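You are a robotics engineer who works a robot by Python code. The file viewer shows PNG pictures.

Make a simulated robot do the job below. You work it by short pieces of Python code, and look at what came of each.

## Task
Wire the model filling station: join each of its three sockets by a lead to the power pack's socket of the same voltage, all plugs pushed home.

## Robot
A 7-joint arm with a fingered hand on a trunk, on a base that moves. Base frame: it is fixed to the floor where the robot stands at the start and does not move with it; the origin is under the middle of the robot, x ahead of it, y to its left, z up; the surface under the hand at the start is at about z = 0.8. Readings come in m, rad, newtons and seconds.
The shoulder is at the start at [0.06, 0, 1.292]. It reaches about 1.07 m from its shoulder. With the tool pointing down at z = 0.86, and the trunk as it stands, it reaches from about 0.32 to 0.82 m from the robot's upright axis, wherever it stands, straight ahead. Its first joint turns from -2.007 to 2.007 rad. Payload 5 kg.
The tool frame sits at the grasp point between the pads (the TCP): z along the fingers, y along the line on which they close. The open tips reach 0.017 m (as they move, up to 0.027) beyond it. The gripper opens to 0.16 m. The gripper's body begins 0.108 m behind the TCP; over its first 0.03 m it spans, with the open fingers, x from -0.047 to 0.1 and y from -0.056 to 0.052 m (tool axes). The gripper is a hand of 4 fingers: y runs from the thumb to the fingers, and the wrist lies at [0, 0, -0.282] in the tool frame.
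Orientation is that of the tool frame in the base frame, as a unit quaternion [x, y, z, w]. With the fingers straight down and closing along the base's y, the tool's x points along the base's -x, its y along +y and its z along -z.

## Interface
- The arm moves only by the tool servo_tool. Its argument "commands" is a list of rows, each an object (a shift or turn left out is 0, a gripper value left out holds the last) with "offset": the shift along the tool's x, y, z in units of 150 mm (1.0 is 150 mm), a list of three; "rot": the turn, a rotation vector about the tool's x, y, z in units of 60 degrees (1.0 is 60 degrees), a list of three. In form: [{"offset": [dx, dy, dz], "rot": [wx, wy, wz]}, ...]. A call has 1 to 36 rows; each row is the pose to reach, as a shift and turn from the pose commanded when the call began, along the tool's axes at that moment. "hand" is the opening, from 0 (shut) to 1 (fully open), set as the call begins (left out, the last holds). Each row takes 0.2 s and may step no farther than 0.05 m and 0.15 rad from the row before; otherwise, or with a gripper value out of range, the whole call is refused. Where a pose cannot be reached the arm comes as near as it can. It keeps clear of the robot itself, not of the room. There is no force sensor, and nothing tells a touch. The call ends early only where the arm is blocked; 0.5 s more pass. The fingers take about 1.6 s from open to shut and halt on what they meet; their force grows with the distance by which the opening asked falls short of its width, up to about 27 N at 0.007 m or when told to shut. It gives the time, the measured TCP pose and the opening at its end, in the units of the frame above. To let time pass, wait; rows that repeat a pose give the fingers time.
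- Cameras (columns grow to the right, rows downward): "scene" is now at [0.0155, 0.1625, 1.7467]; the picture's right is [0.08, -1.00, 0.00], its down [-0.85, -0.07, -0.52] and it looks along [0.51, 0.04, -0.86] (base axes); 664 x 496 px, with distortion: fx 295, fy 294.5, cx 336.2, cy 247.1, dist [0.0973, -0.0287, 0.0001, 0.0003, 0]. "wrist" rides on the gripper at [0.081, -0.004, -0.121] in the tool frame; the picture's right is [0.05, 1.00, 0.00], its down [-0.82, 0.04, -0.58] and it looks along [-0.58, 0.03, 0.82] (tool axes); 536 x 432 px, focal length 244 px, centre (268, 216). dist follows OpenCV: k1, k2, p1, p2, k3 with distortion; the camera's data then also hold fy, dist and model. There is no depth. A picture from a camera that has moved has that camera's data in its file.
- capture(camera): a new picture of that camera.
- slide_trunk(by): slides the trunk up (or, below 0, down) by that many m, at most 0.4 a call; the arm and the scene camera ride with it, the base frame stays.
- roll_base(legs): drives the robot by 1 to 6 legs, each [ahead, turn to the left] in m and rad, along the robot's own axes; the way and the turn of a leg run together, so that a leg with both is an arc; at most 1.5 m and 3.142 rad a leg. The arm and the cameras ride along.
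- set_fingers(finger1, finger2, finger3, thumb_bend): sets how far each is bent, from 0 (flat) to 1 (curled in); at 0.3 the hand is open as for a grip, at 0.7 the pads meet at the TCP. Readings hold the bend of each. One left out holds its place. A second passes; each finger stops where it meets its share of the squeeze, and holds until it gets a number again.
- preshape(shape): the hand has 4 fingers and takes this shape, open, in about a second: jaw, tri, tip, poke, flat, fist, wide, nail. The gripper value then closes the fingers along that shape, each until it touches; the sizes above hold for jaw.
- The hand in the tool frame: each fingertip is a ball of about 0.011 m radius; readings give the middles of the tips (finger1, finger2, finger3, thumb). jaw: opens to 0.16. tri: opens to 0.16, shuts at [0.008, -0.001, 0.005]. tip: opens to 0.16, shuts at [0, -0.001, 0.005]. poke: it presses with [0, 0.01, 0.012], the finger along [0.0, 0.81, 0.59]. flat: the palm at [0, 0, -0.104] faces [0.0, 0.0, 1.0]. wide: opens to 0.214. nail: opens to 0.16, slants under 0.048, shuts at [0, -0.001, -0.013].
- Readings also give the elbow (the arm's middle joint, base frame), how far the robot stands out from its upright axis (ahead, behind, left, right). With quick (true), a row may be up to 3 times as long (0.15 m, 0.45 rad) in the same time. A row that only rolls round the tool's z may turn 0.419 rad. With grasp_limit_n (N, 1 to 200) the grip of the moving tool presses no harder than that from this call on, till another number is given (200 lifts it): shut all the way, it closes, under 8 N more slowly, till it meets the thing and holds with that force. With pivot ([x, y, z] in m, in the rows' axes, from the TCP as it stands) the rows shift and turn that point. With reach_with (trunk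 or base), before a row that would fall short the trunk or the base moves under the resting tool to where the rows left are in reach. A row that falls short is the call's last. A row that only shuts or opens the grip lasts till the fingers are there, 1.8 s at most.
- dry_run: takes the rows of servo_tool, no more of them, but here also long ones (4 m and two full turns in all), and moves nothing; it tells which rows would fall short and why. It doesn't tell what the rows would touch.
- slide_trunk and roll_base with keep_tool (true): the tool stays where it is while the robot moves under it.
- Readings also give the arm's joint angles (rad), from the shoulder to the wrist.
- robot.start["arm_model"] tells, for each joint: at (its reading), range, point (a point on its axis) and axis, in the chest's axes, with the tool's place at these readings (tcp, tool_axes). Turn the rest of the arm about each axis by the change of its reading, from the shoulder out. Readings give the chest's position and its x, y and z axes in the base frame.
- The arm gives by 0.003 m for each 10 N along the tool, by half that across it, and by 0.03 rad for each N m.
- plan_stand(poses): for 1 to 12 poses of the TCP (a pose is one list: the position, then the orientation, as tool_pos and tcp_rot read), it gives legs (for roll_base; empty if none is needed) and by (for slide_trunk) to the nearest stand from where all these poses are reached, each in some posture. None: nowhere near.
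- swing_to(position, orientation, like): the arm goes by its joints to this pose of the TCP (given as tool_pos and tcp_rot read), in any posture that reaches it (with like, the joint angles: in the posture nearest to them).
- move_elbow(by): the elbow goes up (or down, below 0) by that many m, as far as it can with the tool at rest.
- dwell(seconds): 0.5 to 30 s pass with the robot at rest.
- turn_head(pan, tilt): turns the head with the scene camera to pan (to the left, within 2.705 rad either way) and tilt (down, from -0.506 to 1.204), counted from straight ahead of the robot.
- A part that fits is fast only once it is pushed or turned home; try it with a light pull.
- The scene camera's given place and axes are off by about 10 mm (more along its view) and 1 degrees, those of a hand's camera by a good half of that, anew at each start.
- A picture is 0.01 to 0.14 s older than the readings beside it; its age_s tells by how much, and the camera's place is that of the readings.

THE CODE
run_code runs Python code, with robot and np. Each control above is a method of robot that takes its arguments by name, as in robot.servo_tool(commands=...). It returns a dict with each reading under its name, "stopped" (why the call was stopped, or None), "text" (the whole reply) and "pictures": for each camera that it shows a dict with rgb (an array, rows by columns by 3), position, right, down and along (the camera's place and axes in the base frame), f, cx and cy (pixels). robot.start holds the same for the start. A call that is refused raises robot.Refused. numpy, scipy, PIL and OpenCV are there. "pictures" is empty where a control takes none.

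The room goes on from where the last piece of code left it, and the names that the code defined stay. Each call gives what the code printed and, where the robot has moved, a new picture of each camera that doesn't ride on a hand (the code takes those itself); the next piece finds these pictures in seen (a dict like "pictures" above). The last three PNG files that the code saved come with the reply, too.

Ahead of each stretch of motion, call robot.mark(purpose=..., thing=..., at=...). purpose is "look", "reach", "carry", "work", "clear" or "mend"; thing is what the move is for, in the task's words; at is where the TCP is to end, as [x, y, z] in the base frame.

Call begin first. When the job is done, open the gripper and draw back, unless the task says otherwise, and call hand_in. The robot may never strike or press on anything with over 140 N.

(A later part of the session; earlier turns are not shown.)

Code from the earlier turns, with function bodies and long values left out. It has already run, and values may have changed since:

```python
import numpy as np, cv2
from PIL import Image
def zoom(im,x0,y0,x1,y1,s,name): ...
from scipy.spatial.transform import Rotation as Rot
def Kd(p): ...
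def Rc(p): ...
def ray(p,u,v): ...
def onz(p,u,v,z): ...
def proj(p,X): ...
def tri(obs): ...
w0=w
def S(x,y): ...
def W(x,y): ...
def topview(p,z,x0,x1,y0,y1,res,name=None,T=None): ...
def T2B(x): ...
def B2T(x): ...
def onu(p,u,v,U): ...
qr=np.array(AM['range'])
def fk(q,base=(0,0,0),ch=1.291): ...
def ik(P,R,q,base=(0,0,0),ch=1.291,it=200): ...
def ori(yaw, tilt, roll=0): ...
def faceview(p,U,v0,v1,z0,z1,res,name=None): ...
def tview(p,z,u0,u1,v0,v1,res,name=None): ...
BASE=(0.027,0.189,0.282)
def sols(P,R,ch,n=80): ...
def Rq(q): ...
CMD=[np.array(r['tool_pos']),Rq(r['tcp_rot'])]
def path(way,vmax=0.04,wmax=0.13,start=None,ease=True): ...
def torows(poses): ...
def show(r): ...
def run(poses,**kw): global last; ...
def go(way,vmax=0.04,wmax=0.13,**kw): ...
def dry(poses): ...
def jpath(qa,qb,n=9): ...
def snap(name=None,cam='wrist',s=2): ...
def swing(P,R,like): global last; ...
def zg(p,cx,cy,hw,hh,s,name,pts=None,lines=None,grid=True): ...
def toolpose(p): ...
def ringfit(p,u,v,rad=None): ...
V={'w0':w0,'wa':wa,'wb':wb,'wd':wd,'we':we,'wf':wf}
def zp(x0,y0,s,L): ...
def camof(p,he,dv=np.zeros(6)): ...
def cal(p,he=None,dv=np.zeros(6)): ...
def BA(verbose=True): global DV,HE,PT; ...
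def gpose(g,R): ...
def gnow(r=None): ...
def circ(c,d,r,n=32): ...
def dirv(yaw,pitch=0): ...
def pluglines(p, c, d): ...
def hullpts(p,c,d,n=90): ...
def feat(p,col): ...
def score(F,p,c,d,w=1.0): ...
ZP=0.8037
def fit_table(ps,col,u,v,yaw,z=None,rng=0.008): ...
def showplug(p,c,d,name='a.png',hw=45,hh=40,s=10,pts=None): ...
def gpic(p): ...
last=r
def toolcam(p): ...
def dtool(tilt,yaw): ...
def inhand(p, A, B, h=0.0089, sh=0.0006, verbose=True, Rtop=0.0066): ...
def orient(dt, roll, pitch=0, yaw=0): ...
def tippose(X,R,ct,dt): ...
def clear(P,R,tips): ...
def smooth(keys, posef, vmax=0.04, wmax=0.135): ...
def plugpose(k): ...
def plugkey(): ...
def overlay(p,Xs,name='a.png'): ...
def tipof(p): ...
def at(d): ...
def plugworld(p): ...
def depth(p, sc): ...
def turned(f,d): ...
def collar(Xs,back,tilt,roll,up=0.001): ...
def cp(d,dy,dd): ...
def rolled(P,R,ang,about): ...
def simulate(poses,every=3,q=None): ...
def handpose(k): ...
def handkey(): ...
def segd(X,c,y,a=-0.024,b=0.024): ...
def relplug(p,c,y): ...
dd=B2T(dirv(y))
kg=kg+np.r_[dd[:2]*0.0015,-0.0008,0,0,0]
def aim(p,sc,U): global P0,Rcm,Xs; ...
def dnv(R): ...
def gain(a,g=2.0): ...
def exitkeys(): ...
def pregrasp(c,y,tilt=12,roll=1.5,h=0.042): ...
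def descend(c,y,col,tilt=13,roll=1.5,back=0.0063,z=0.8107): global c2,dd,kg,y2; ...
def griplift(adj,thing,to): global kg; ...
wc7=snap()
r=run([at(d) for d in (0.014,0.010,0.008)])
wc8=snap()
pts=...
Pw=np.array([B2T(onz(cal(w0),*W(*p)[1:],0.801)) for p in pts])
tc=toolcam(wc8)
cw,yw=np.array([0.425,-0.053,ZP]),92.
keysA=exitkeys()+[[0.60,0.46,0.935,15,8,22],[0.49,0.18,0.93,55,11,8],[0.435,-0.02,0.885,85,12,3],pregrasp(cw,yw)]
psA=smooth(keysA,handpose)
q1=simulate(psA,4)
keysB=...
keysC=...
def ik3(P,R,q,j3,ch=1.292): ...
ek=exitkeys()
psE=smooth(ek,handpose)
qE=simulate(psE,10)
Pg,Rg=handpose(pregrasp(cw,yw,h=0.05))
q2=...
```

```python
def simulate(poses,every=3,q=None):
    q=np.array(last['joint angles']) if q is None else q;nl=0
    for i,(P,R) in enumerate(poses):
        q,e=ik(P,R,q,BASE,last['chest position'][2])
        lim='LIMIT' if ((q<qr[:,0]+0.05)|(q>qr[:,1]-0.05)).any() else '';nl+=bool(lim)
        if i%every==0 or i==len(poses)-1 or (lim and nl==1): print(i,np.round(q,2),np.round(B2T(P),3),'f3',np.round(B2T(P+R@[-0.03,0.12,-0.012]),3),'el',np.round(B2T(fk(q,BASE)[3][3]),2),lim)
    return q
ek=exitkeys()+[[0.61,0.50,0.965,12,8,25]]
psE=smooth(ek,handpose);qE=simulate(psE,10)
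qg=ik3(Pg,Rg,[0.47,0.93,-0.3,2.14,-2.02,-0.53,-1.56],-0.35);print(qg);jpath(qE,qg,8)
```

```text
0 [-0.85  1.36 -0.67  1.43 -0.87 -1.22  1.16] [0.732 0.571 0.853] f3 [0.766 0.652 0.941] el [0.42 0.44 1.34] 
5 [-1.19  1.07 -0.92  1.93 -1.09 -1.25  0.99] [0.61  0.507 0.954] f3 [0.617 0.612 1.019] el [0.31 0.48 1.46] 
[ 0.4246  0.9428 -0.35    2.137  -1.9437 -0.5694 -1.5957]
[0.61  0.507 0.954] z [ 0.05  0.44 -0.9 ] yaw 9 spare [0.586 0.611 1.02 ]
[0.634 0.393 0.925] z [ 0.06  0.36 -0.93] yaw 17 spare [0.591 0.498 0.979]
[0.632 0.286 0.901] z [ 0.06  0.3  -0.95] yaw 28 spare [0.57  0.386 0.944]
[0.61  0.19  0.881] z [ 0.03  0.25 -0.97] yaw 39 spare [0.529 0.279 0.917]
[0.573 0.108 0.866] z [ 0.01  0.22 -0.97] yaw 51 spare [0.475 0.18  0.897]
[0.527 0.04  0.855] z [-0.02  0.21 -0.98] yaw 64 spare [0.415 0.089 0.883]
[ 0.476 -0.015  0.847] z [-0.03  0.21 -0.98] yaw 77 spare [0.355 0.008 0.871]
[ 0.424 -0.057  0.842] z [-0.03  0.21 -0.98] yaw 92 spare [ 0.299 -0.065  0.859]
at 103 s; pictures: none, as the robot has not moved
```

```python
robot.mark(purpose='clear',thing='yellow plug in the WORKSHOP socket',at=psE[-1][0].tolist())
r=run([tuple(CMD)]+psE,hand=0.024/0.16)
wd0=snap('b.png',s=1.5)
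robot.mark(purpose='reach',thing='near plug of the white lead',at=T2B([0.425,-0.057,0.8]).tolist())
r=swing(Pg,Rg,qg)
wd1=snap('w.png');V['wd1']=wd1
c,y,sc=fit_table([wd1],'white',cw[0],cw[1],yw,rng=0.012);print(c,y,sc,gnow())
showplug(wd1,T2B(c),dirv(y),'a.png',50,45,8);
```

```text
stopped None | T [0.6114 0.503  0.952 ] | err mm [ 1.  -3.8 -2.1] rot [ 0.004 -0.002 -0.004] | w 0.0242 
 q [-1.182, 1.072, -0.922, 1.936, -1.079, -1.253, 0.984] ch 1.2924 tips [[0.0298, 0.1249, -0.0154], [-0.0005, 0.0227, -0.0118], [-0.0302, 0.1221, -0.0133], [0.0009, -0.0249, -0.0141]] [0.01, 0.69, 0.03, 0.54]
stopped None | T [ 0.4243 -0.0569  0.8424] | err mm [0.8 0.5 1.2] rot [ 0.003 -0.     0.   ] | w 0.0242 
 q [0.412, 0.944, -0.365, 2.135, -1.934, -0.585, -1.593] ch 1.2922 tips [[0.0298, 0.1249, -0.0154], [-0.0005, 0.0227, -0.0118], [-0.0302, 0.1221, -0.0133], [0.0009, -0.0249, -0.0141]] [0.01, 0.69, 0.03, 0.54]
[ 0.4266 -0.0539  0.8037] 94.65743820687726 46.331058502197266 [ 0.4261 -0.0596  0.8549]
at 111 s; pictures: scene, b.png, w.png, a.png
```

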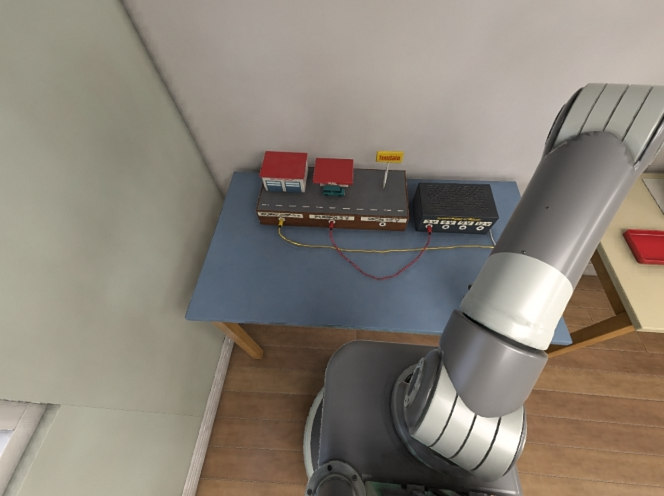

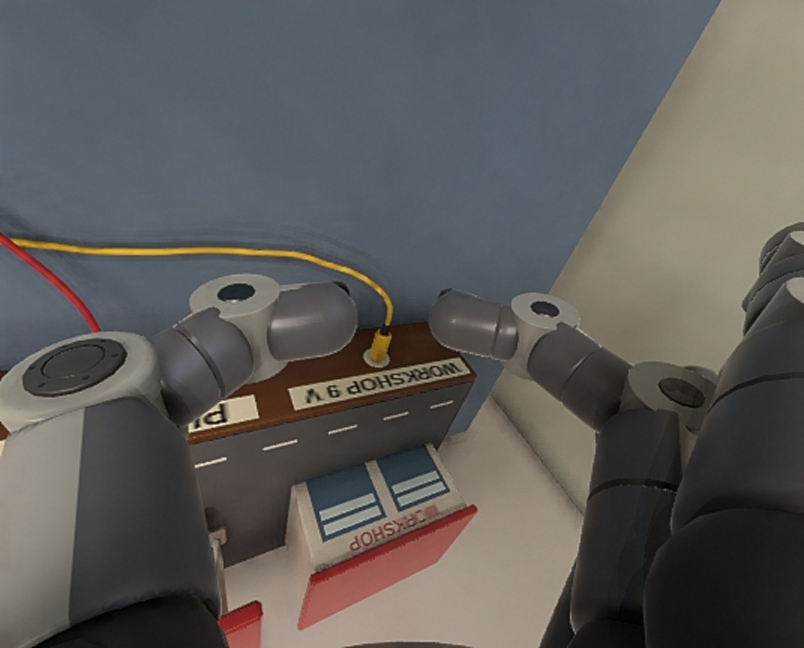

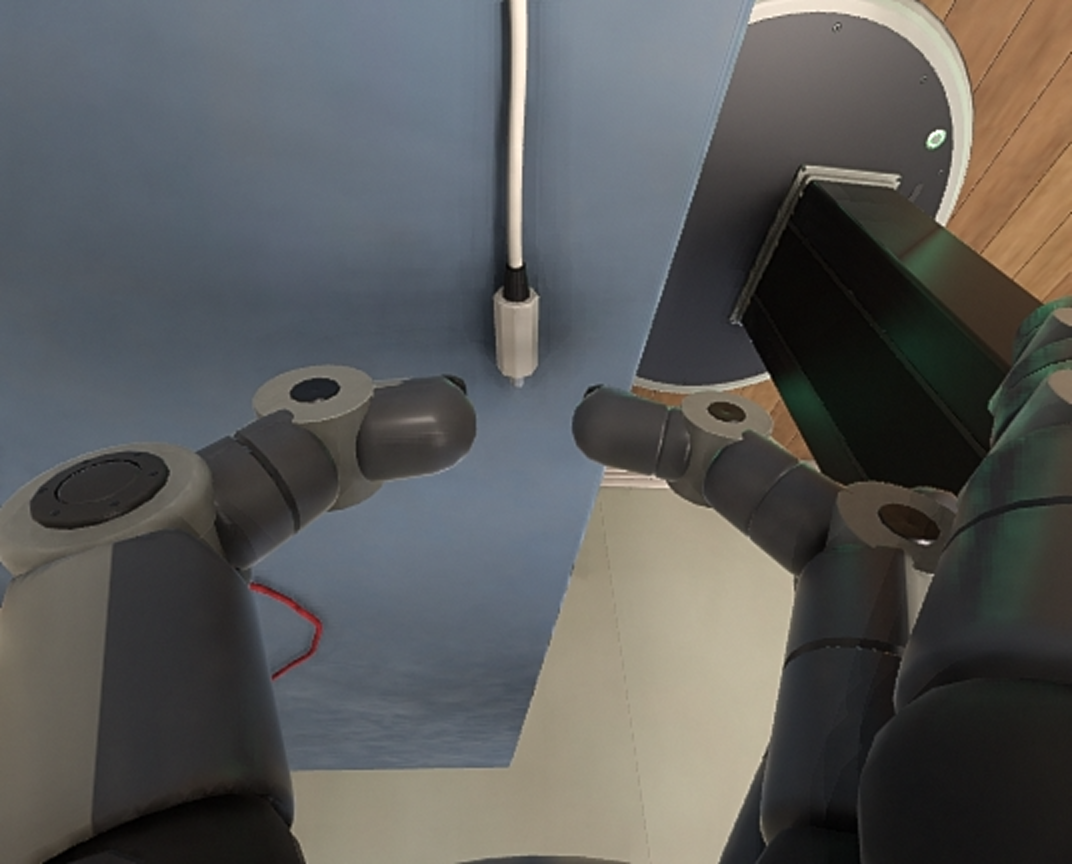

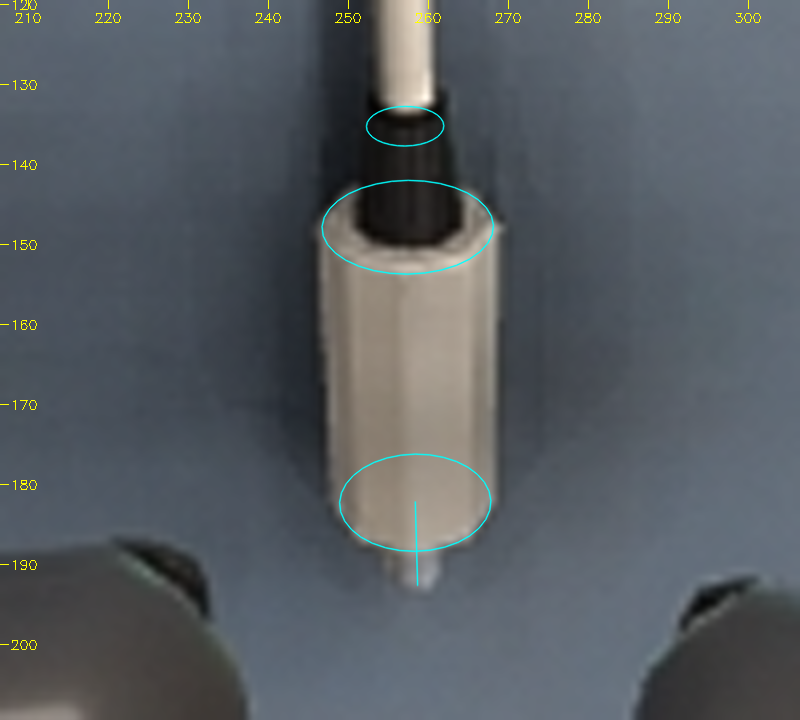

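```python
wd2=descend(c,y,'white',tilt=14,roll=0.5,back=0.0068,z=0.8107)
```

```text
stopped None | T [ 0.4264 -0.0579  0.8   ] | err mm [ 0.9 -0.1  1.7] rot [-0.003 -0.001 -0.001] | w 0.0245 
 q [0.48, 1.052, -0.305, 2.056, -1.897, -0.569, -1.695] ch 1.2923 tips [[0.0298, 0.1249, -0.0154], [-0.0005, 0.0227, -0.0118], [-0.0302, 0.1221, -0.0133], [0.0009, -0.0249, -0.0141]] [0.01, 0.7, 0.03, 0.54]
[[0.9602, 0.2794, 0.0], [-0.2794, 0.9602, 0.0], [0.0, 0.0, 1.0]]
[ 0.425  -0.054   0.8037] 93.59099308024122 47.63308334350586 [ 0.428  -0.0608  0.8124]
front ahead of balls 22.3 to the finger side 2.3 h 7.8
at 113 s; pictures: scene, w.png, a.png
```

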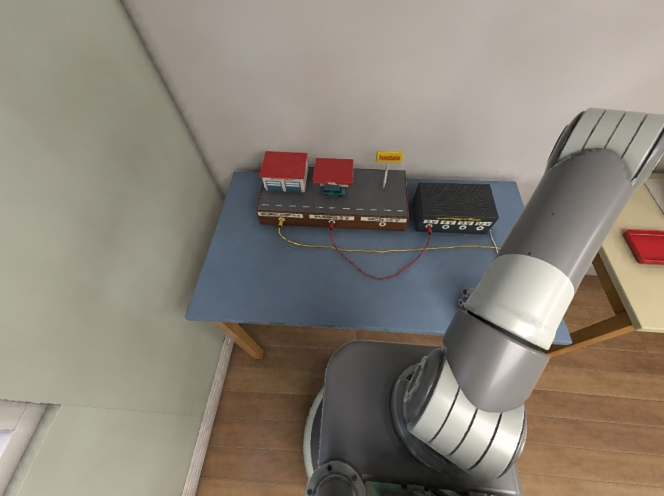

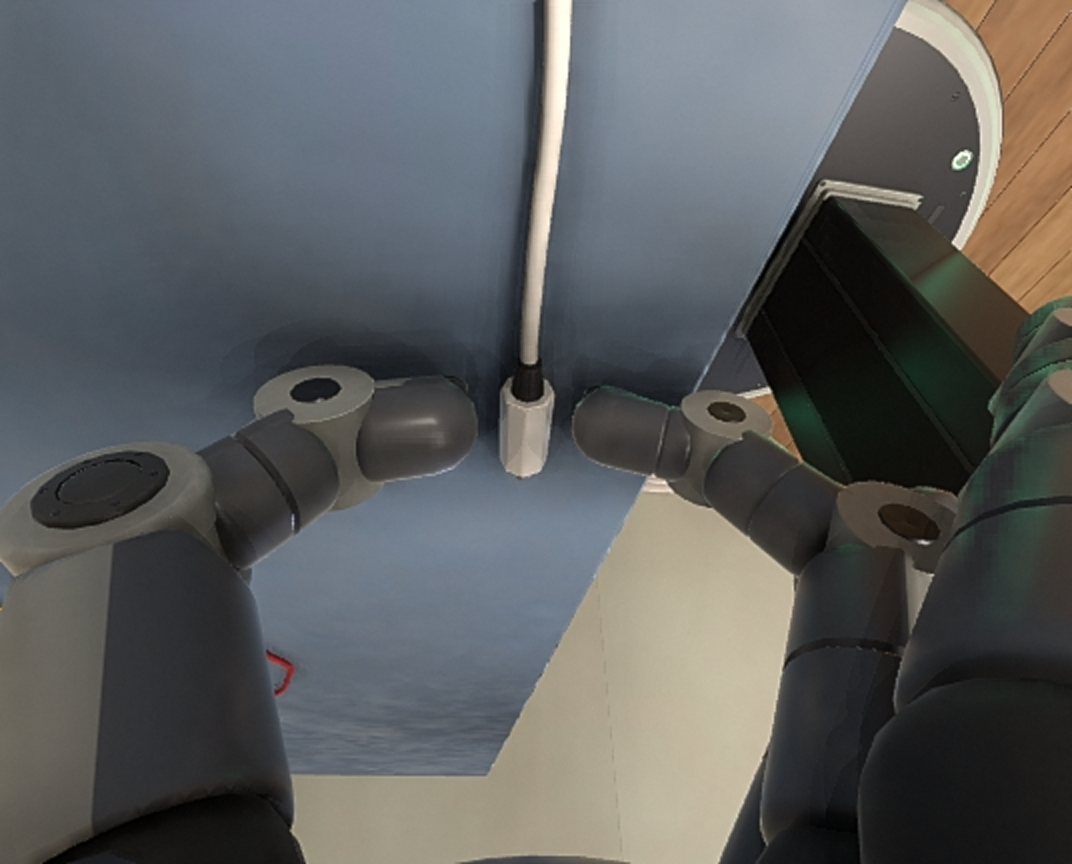

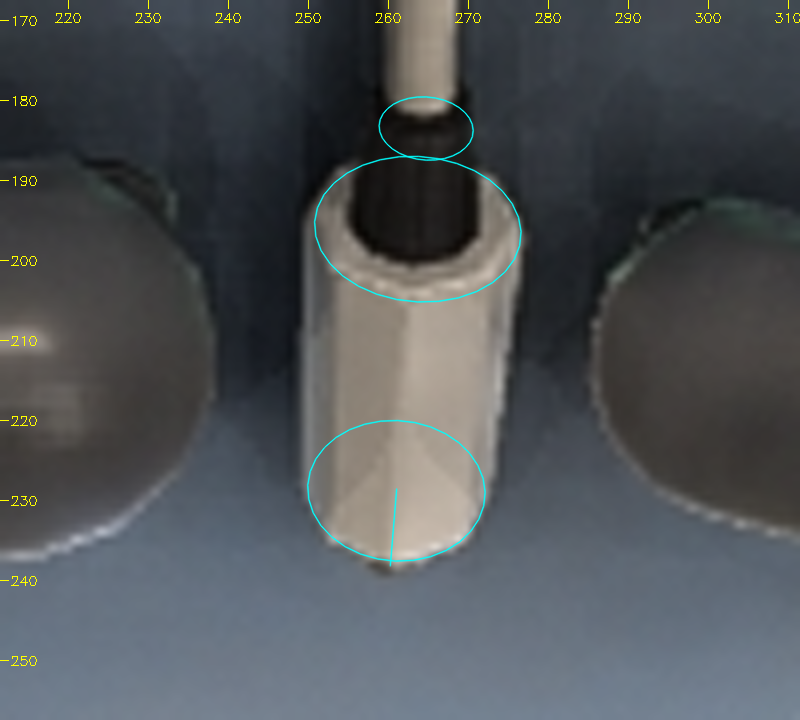

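```python
kg=kg+np.r_[np.array([-dd[1],dd[0]])*0.0012,-0.0006,0,0,0]
wd3=griplift(0.0,'near plug of the white lead, to the SIGN 12 V socket',[0.74,0.2,0.84])
```

```text
stopped None | T [ 0.4247 -0.058   0.7981] | err mm [ 0.5 -0.2  1. ] rot [-0.005 -0.002 -0.001] | w 0.0095 
 q [0.483, 1.052, -0.3, 2.061, -1.89, -0.56, -1.71] ch 1.2922 tips [[0.0303, 0.1156, -0.0071], [-0.0005, 0.0129, -0.0138], [-0.0299, 0.1121, -0.0052], [-0.0002, -0.0177, -0.0148]] [0.1, 0.74, 0.12, 0.58]
stopped None | T [ 0.4238 -0.057   0.8242] | err mm [-0.5  0.8 -0.9] rot [-0.006 -0.    -0.001] | w 0.0067 
 q [0.457, 0.99, -0.335, 2.098, -1.92, -0.597, -1.663] ch 1.2922 tips [[0.0297, 0.1021, 0.0013], [-0.0004, 0.0131, -0.0122], [-0.0297, 0.1024, 0.001], [0.0001, -0.018, -0.0137]] [0.21, 0.73, 0.21, 0.58]
at 116 s; pictures: scene, w.png, a.png
```

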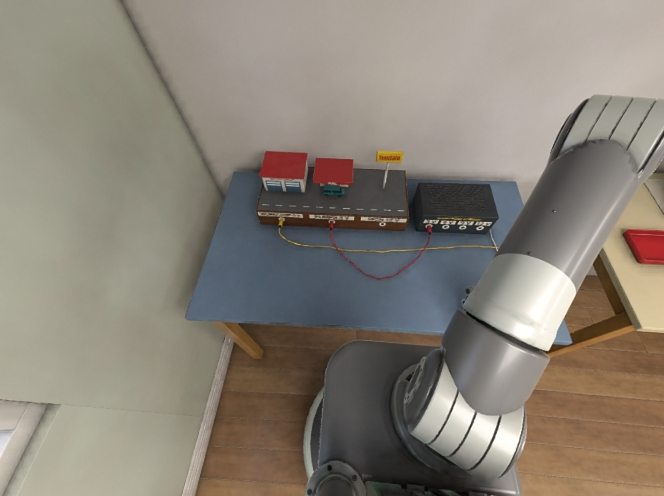

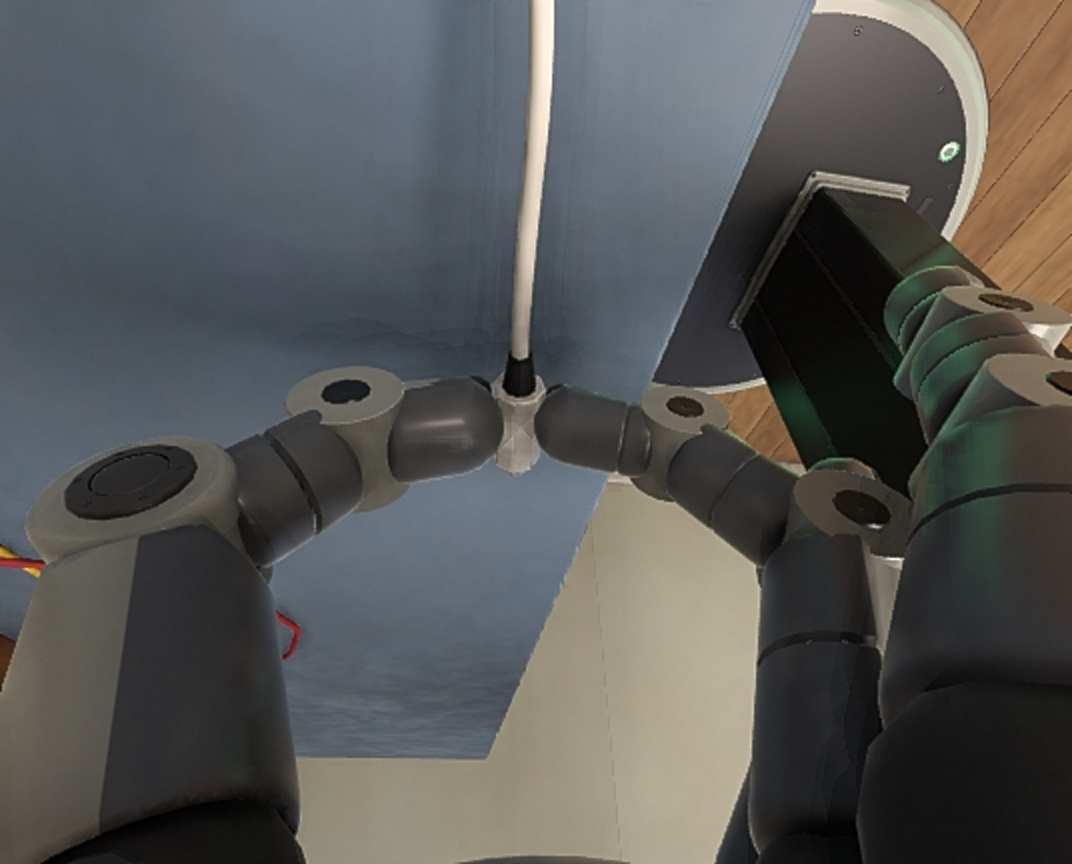

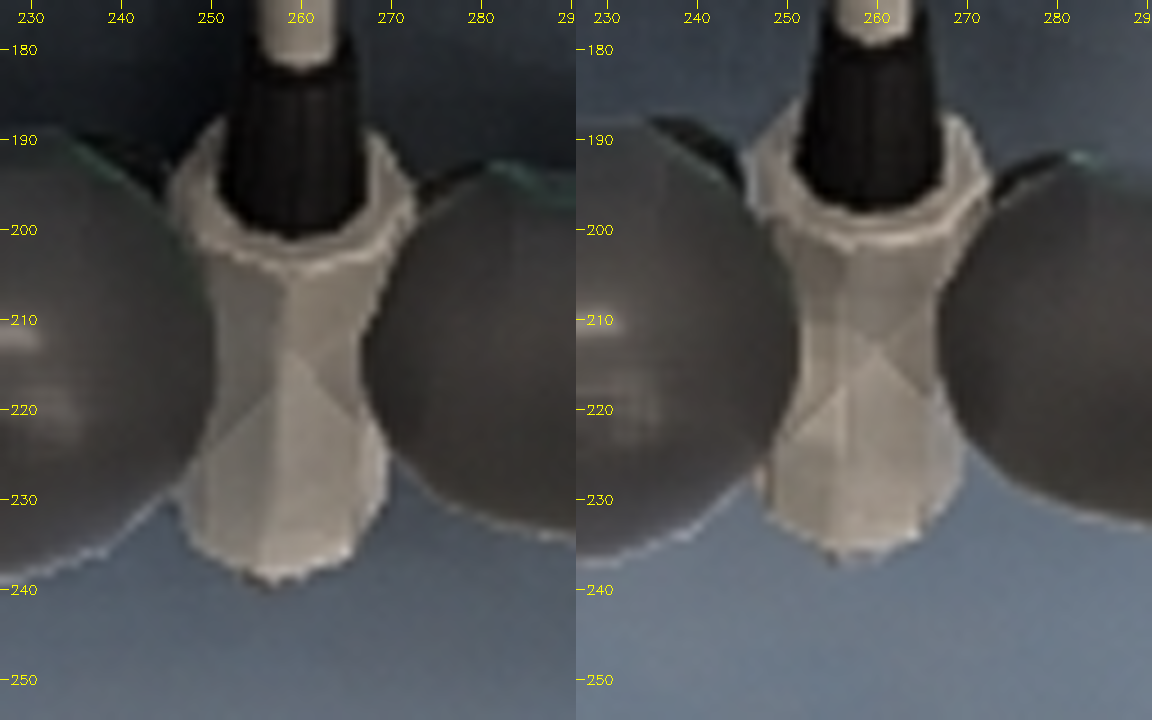

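```python
keys=[handkey(),[0.415,-0.10,0.93,106,15,2],[0.35,-0.21,1.09,130,24,3],[0.23,-0.29,1.235,145,34,3]]
ps=smooth(keys,handpose,vmax=0.036);print(len(ps));simulate(ps,6)
robot.mark(purpose='work',thing='draw the white lead out from behind the power pack',at=ps[-1][0].tolist())
r=run(ps,grasp_limit_n=200)
wd4=snap('w.png',s=1.5)
sd=snap(cam='scene');tview(sd,0.803,0.33,1.05,-0.42,0.3,0.0009,'b.png');
```

```text
16
0 [ 0.43  0.96 -0.37  2.1  -1.97 -0.64 -1.62] [ 0.423 -0.064  0.843] f3 [ 0.301 -0.052  0.863] el [0.44 0.01 1.48] 
6 [ 0.4   0.73 -0.65  1.94 -2.37 -1.18 -1.54] [ 0.378 -0.164  1.016] f3 [ 0.264 -0.204  1.043] el [0.39 0.04 1.56] 
12 [ 0.55  0.64 -0.74  1.67 -2.54 -1.68 -1.68] [ 0.279 -0.259  1.168] f3 [ 0.187 -0.337  1.2  ] el [0.34 0.01 1.58] 
15 [ 0.62  0.62 -0.78  1.58 -2.6  -1.81 -1.77] [ 0.223 -0.287  1.224] f3 [ 0.14  -0.374  1.257] el [0.32 0.   1.59] 
stopped None | T [ 0.2234 -0.2858  1.2247] | err mm [0.3 1.6 0.2] rot [ 0.003 -0.005 -0.   ] | w 0.0038 
 q [0.614, 0.62, -0.791, 1.58, -2.583, -1.82, -1.777] ch 1.2922 tips [[0.0302, 0.094, 0.0049], [-0.0007, 0.0119, -0.011], [-0.0298, 0.0938, 0.0054], [0.0, -0.0173, -0.0143]] [0.27, 0.74, 0.28, 0.59]
at 120 s; pictures: scene, w.png, b.png
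```

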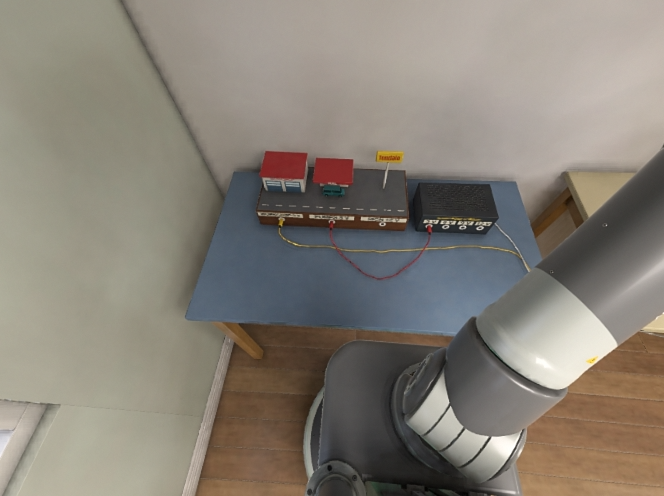

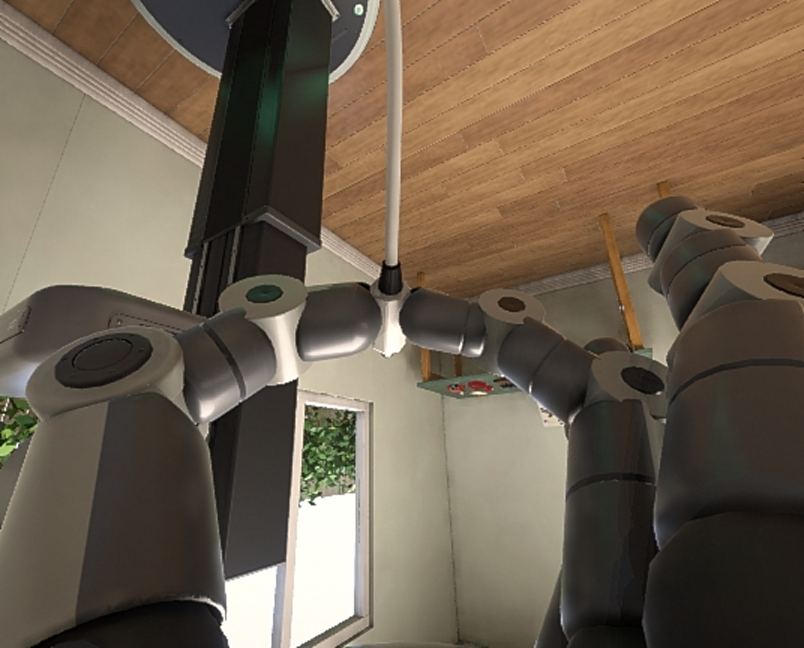

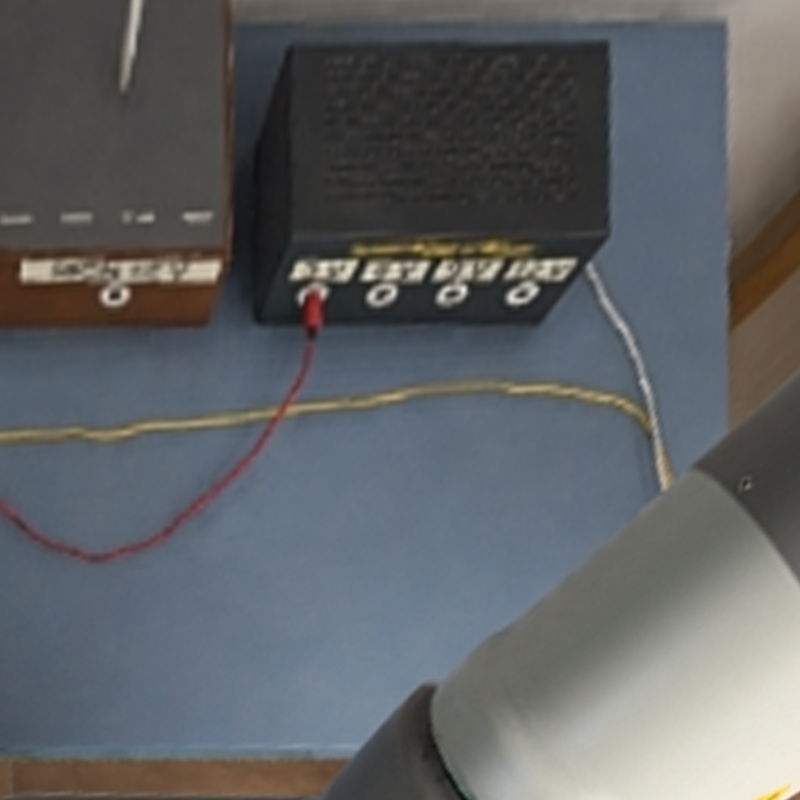

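```python
keys=[handkey(),[0.10,-0.31,1.32,152,38,3]]
ps=smooth(keys,handpose,vmax=0.03);print(len(ps));simulate(ps,6)
robot.mark(purpose='work',thing='draw the white lead out from behind the power pack',at=ps[-1][0].tolist())
r=run(ps)
wd5=snap('w.png',s=1.2)
sd=snap(cam='scene');tview(sd,0.803,0.33,1.05,-0.42,0.3,0.0009,'b.png');
```

```text
7
0 [ 0.62  0.61 -0.8   1.59 -2.61 -1.82 -1.8 ] [ 0.211 -0.289  1.232] f3 [ 0.129 -0.377  1.265] el [0.32 0.   1.59] 
6 [ 0.73  0.51 -0.87  1.56 -2.79 -1.83 -2.04] [ 0.092 -0.308  1.31 ] f3 [ 0.022 -0.405  1.344] el [0.28 0.01 1.62] 
stopped None | T [ 0.092  -0.3083  1.3112] | err mm [-0.2 -0.4  1.2] rot [ 0.002  0.001 -0.002] | w 0.0037 
 q [0.75, 0.503, -0.84, 1.557, -2.801, -1.838, -2.03] ch 1.2919 tips [[0.0302, 0.094, 0.0049], [-0.0007, 0.0119, -0.011], [-0.0308, 0.0948, 0.0041], [0.0, -0.0173, -0.0143]] [0.27, 0.74, 0.27, 0.59]
at 123 s; pictures: scene, w.png, b.png
```

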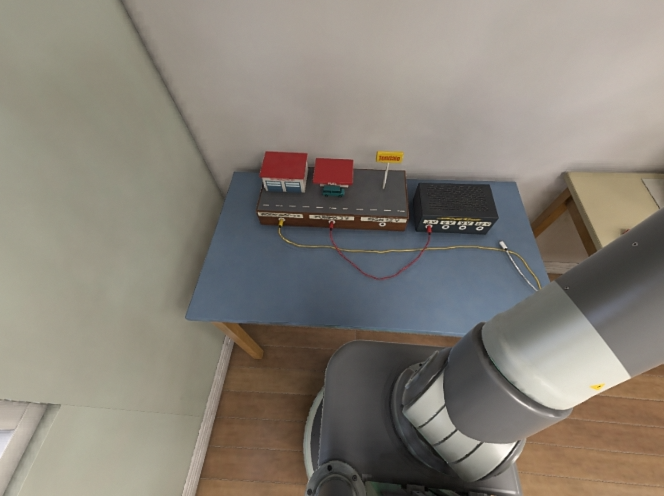

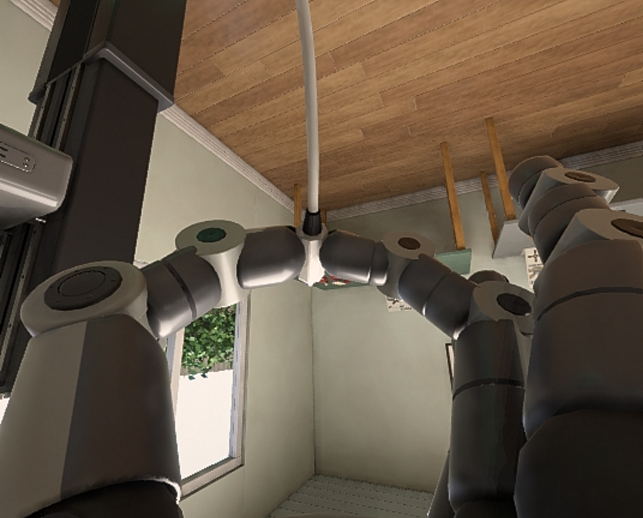

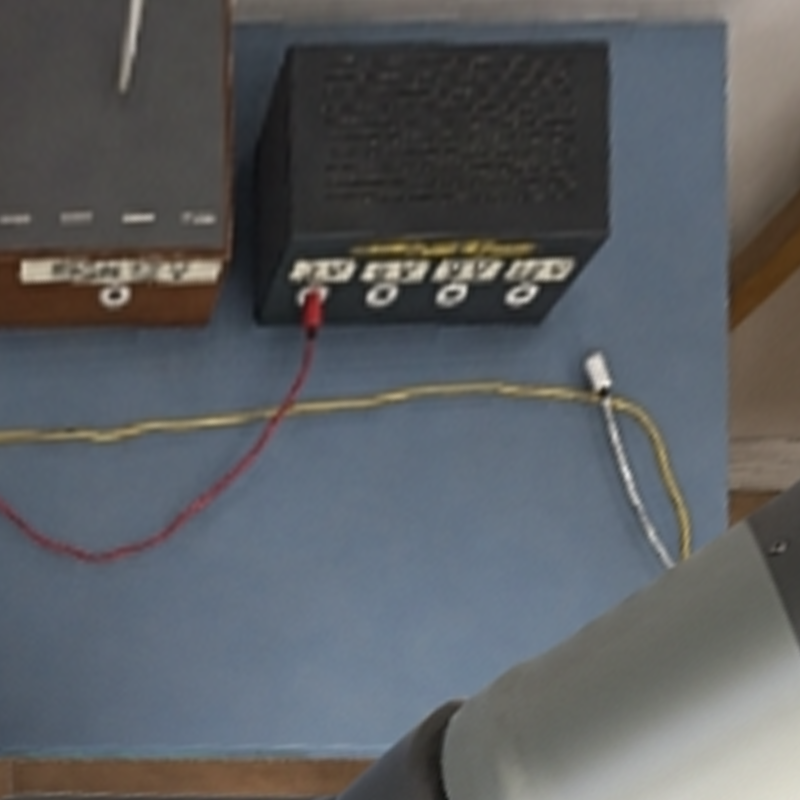

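```python
keys=[handkey(),[0.19,-0.29,1.43,135,42,3],[0.185,-0.285,1.48,130,45,3],[0.10,-0.29,1.485,128,45,3]]
ps=smooth(keys,handpose,vmax=0.03);print(len(ps));q2=simulate(ps,3);dry(ps)
```

```text
11
0 [ 0.73  0.51 -0.84  1.53 -2.75 -1.9  -1.98] [ 0.106 -0.306  1.318] f3 [ 0.033 -0.401  1.352] el [0.28 0.01 1.62] 
3 [ 0.69  0.58 -0.89  1.31 -2.39 -2.36 -1.61] [ 0.169 -0.293  1.375] f3 [ 0.082 -0.375  1.409] el [ 0.3 -0.   1.6] 
5 [ 0.71  0.66 -1.    1.12 -1.87 -2.92 -1.17] [ 0.183 -0.284  1.429] f3 [ 0.088 -0.356  1.464] el [ 0.31 -0.02  1.58] LIMIT
6 [ 0.65  0.74 -1.23  1.08 -1.5  -3.21 -0.99] [ 0.181 -0.281  1.457] f3 [ 0.083 -0.349  1.493] el [ 0.33 -0.03  1.57] LIMIT
9 [ 0.76  0.77 -1.33  1.07 -1.46 -3.26 -1.09] [ 0.106 -0.283  1.476] f3 [ 0.005 -0.346  1.512] el [ 0.31 -0.05  1.56] LIMIT
10 [ 0.8   0.78 -1.33  1.05 -1.49 -3.23 -1.15] [ 0.093 -0.284  1.476] f3 [-0.008 -0.347  1.512] el [ 0.3  -0.06  1.56] LIMIT
would fall short: row 7, 8, 9, 10, 11 (row 7: joint 6 at its end (1 is at the shoulder); short by 0.028 m and 0.07 rad; the last pose is in reach with the trunk moved by 0.05 m; with reach_with the robot looks for a place from which the rows are in reach)
fingertips at the last pose, as now bent (base frame): [[0.133, -0.332, 1.456], [0.173, -0.258, 1.484], [0.099, -0.307, 1.499], [0.191, -0.235, 1.485]]
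at 123 s; pictures: scene
```

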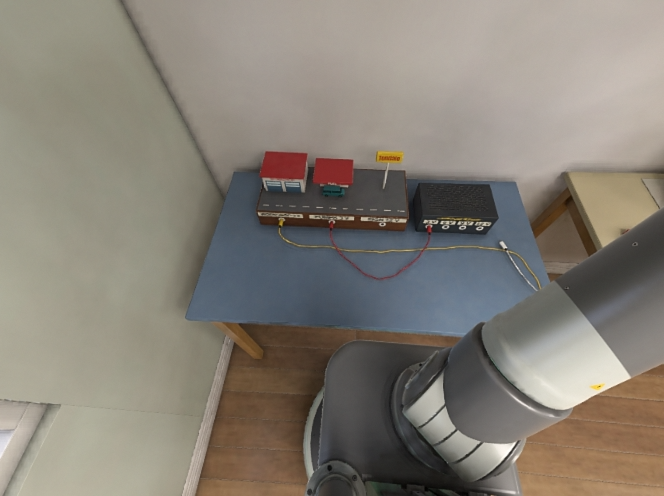

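```python
keys=[handkey(),[0.185,-0.295,1.425,152,40,15],[0.18,-0.29,1.48,152,42,22],[0.095,-0.295,1.485,150,42,22]]
ps=smooth(keys,handpose,vmax=0.03);print(len(ps));q2=simulate(ps,3);dry(ps)
```

```text
11
0 [ 0.72  0.49 -0.84  1.55 -2.79 -1.86 -1.99] [ 0.106 -0.307  1.318] f3 [ 0.036 -0.403  1.354] el [0.27 0.01 1.62] 
3 [ 0.55  0.45 -0.88  1.47 -2.76 -2.04 -1.77] [ 0.166 -0.299  1.377] f3 [ 0.099 -0.391  1.426] el [0.29 0.04 1.63] 
6 [ 0.42  0.39 -0.95  1.39 -2.82 -2.19 -1.6 ] [ 0.173 -0.291  1.46 ] f3 [ 0.112 -0.374  1.529] el [0.28 0.07 1.64] LIMIT
9 [ 0.49  0.32 -0.97  1.44 -2.95 -2.1  -1.69] [ 0.098 -0.294  1.477] f3 [ 0.036 -0.374  1.548] el [0.25 0.07 1.65] LIMIT
10 [ 0.51  0.32 -0.97  1.44 -2.97 -2.08 -1.72] [ 0.085 -0.295  1.477] f3 [ 0.023 -0.375  1.549] el [0.25 0.07 1.65] LIMIT
every row is in reach
fingertips at the last pose, as now bent (base frame): [[0.166, -0.354, 1.49], [0.174, -0.266, 1.489], [0.126, -0.331, 1.528], [0.182, -0.239, 1.48]]
at 123 s; pictures: scene
```

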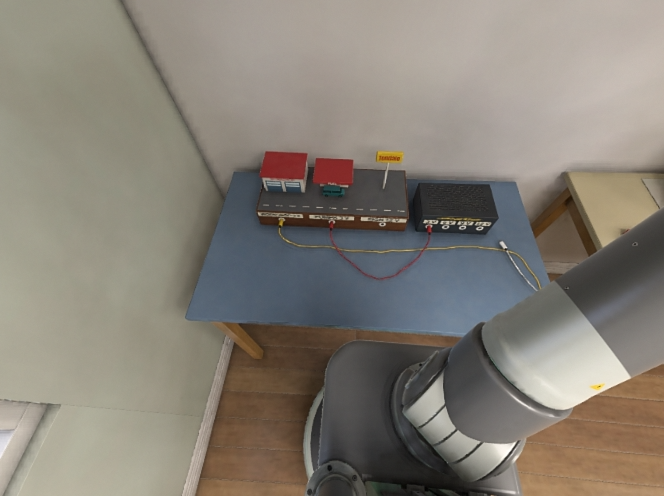

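```python
robot.mark(purpose='work',thing='draw the far plug of the white lead over the yellow cord',at=ps[-1][0].tolist())
r=run(ps)
wd6=snap('w.png',s=1.2)
sd=snap(cam='scene');tview(sd,0.803,0.33,1.05,-0.42,0.3,0.0009,'b.png');
```

```text
stopped None | T [ 0.0871 -0.2929  1.4767] | err mm [1.9 2.  0. ] rot [ 0.    -0.003  0.005] | w 0.0031 
 q [0.344, 0.443, -1.29, 1.445, -2.869, -1.984, -1.894] ch 1.2914 tips [[0.0302, 0.094, 0.0049], [-0.0007, 0.0119, -0.011], [-0.0296, 0.0931, 0.0053], [-0.0001, -0.0158, -0.0141]] [0.28, 0.74, 0.28, 0.59]
at 127 s; pictures: scene, w.png, b.png
```

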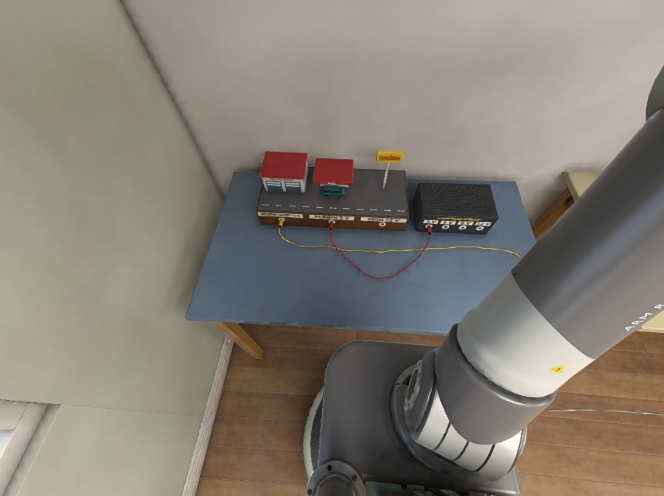

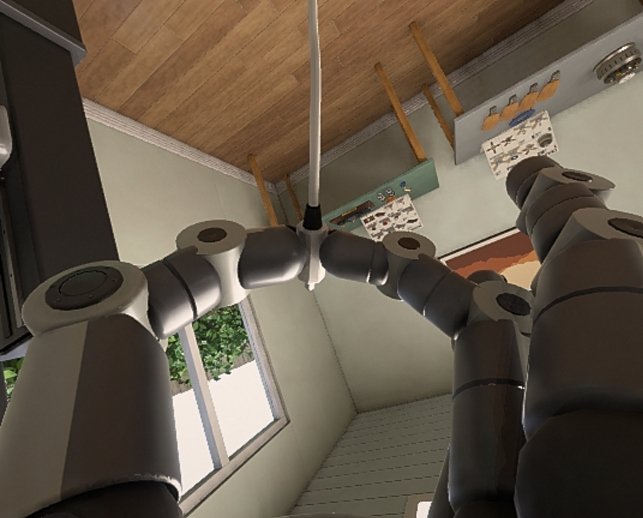

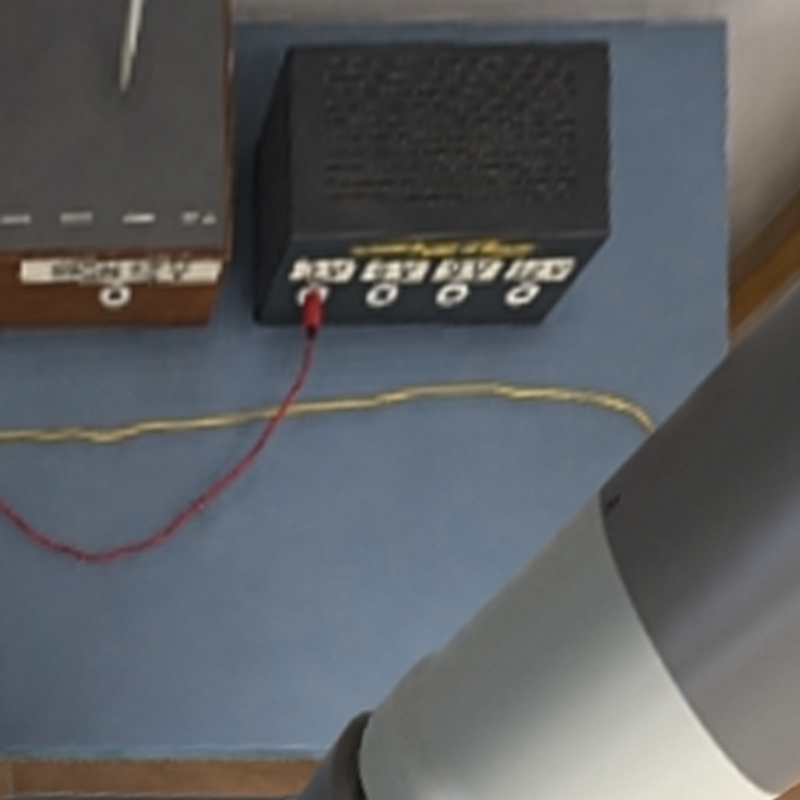

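```python
def onv(p,u,v,Vv):
    o,r=ray(p,u,v);o=B2T(o);r=B2T(r); return o+r*(Vv-o[1])/r[1]
zg(sd,600,410,64,25,8,'a.png')
g_=sd['rgb'].astype('f4').mean(2)
for x in (555,580,610,640,662):
    yv_=398+np.argmax(g_[398:425,x]);print(x,yv_,onv(sd,x,yv_,-0.275),onv(sd,x,yv_,-0.295))
zg(wd6,260,215,35,45,9,'b.png');
```

```text
555 416 [ 0.1826 -0.275   0.7511] [ 0.1853 -0.295   0.7184]
580 419 [ 0.1736 -0.275   0.8464] [ 0.1761 -0.295   0.8168]
610 422 [ 0.166  -0.275   0.9385] [ 0.1682 -0.295   0.912 ]
640 398 [ 0.2059 -0.275   1.039 ] [ 0.2094 -0.295   1.0158]
662 399 [ 0.2006 -0.275   1.0844] [ 0.2039 -0.295   1.0627]
at 127 s; pictures: a.png, b.png
```

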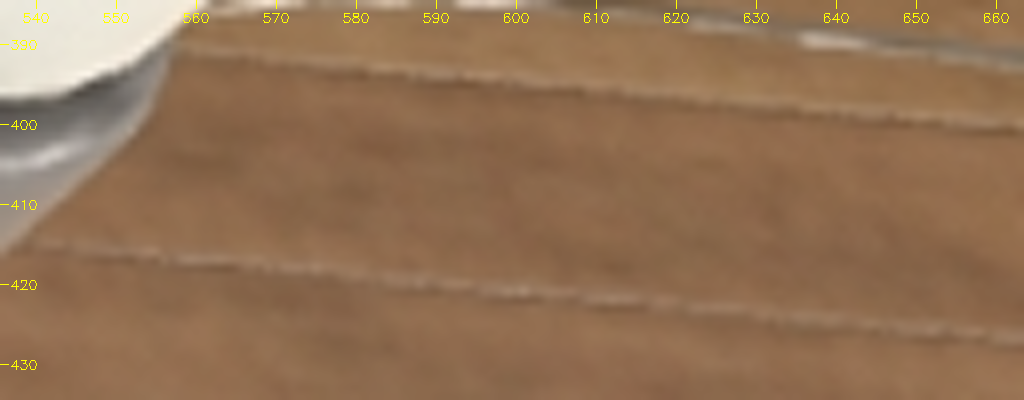

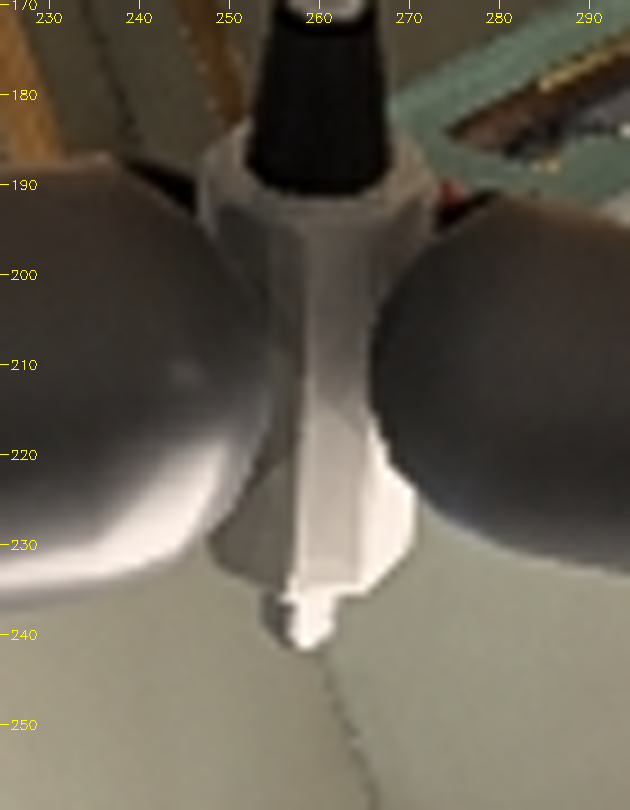

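```python
ps=snap('s.png','scene',2)
pw=snap('w.png','wrist',2)
print(last['joint angles'], B2T(last['tool_pos']))
print(ps['position'],ps['along'])
print(last['text'])
```

```text
[0.344, 0.443, -1.29, 1.445, -2.869, -1.984, -1.894] [ 0.0871 -0.2929  1.4767]
[-0.0037  0.3492  1.7467] [ 0.4829  0.1822 -0.8565]
clock: 125.3
tool_pos: [0.1698, -0.254, 1.4767]
tcp_rot: [0.904, -0.168, -0.368, 0.138]
gripper_width: 0.0031
shape: nail
bend: [0.28, 0.74, 0.28, 0.59]
fingertips: [[0.0302, 0.094, 0.0049], [-0.0007, 0.0119, -0.011], [-0.0296, 0.0931, 0.0053], [-0.0001, -0.0158, -0.0141]]
joint angles: [0.344, 0.443, -1.29, 1.445, -2.869, -1.984, -1.894]
elbow: [0.26, 0.1581, 1.6413]
joints allow a turn about the tool's z of: [5.585, -1.047]
trunk travel left (down, up): [-0.901, 0.089]
robot x, y, heading: [0.0278, 0.1882, 0.28]
stands out: [0.302, 0.302, 0.345, 0.576]
chest position: [0.0258, 0.19, 1.2914]
chest axes: [[0.9602, 0.2794, 0.0], [-0.2794, 0.9602, -0.0001], [0.0, 0.0001, 1.0]]
head pan, tilt: [0.077, 1.028]
at 131 s; pictures: s.png, w.png
```

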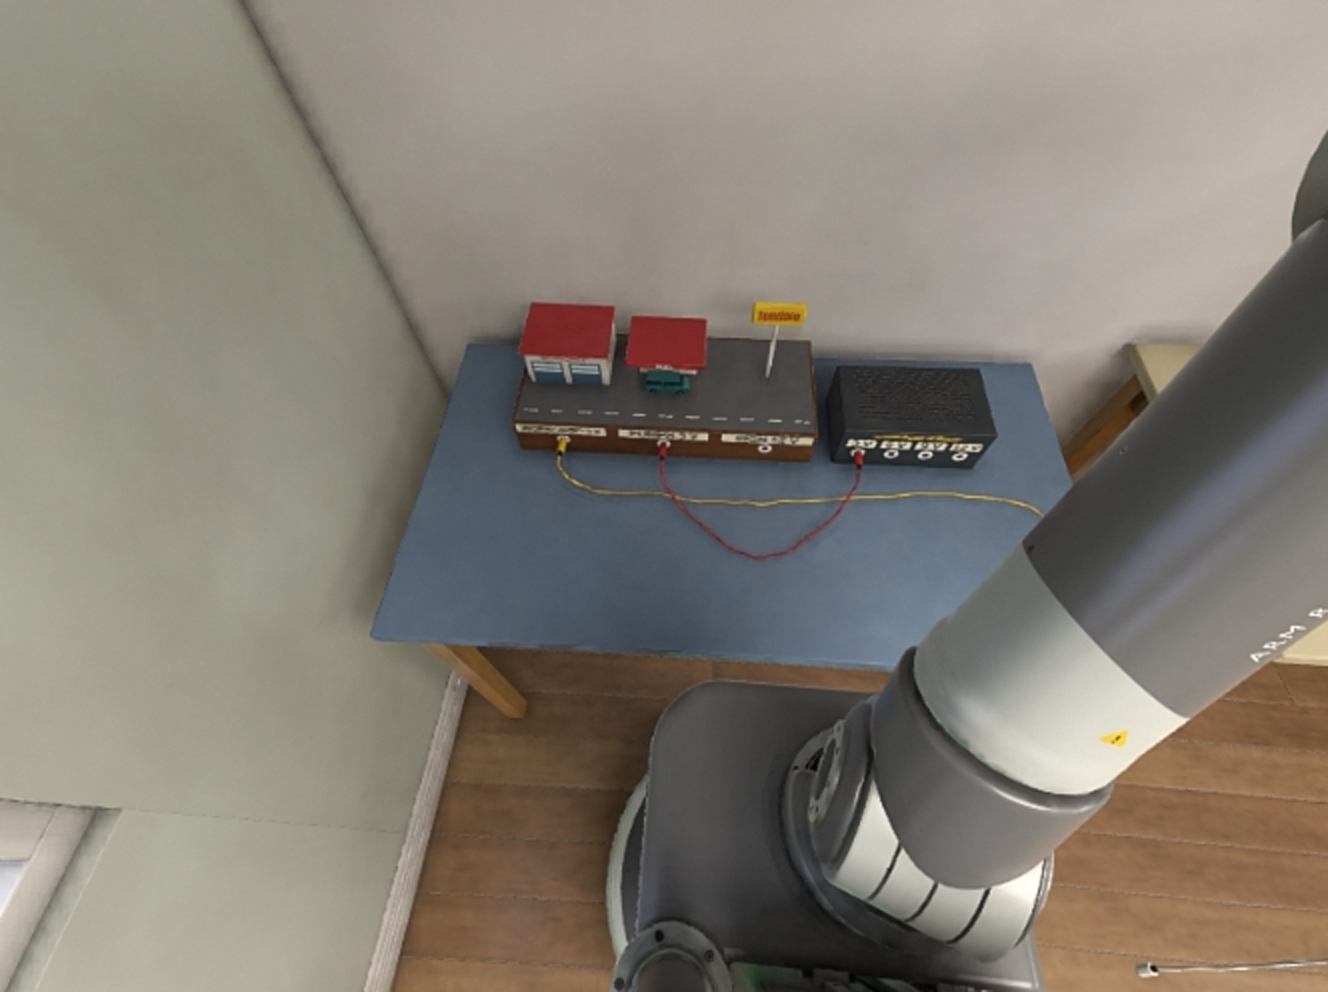

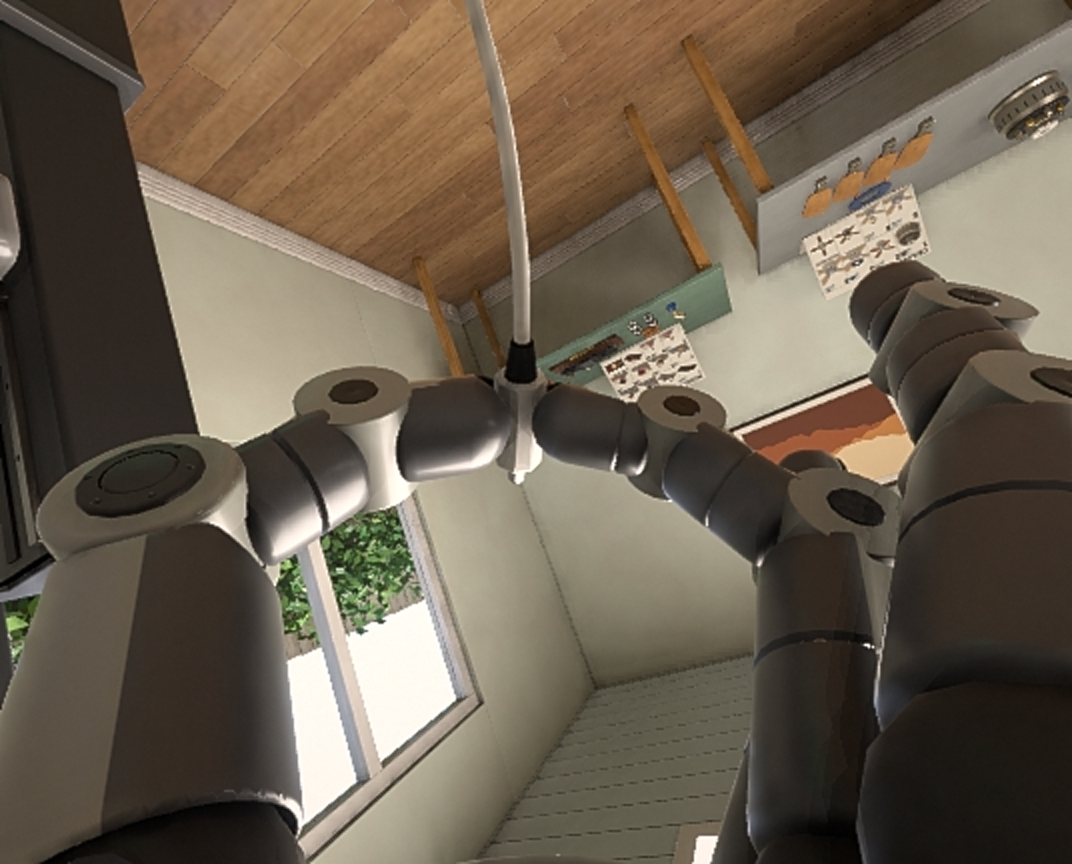

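```python
ims=[]
for i in range(6):
    p=robot.capture(camera='scene');pp=p['pictures']['scene']
    ims.append(np.array(Image.fromarray(pp['rgb'][340:496,480:664]).resize((552,468),Image.BICUBIC)));print(p.get('clock'))
Image.fromarray(np.vstack([np.hstack(ims[:3]),np.hstack(ims[3:])])).save('a.png')
```

```text
None
None
None
None
None
None
at 135 s; pictures: a.png
```

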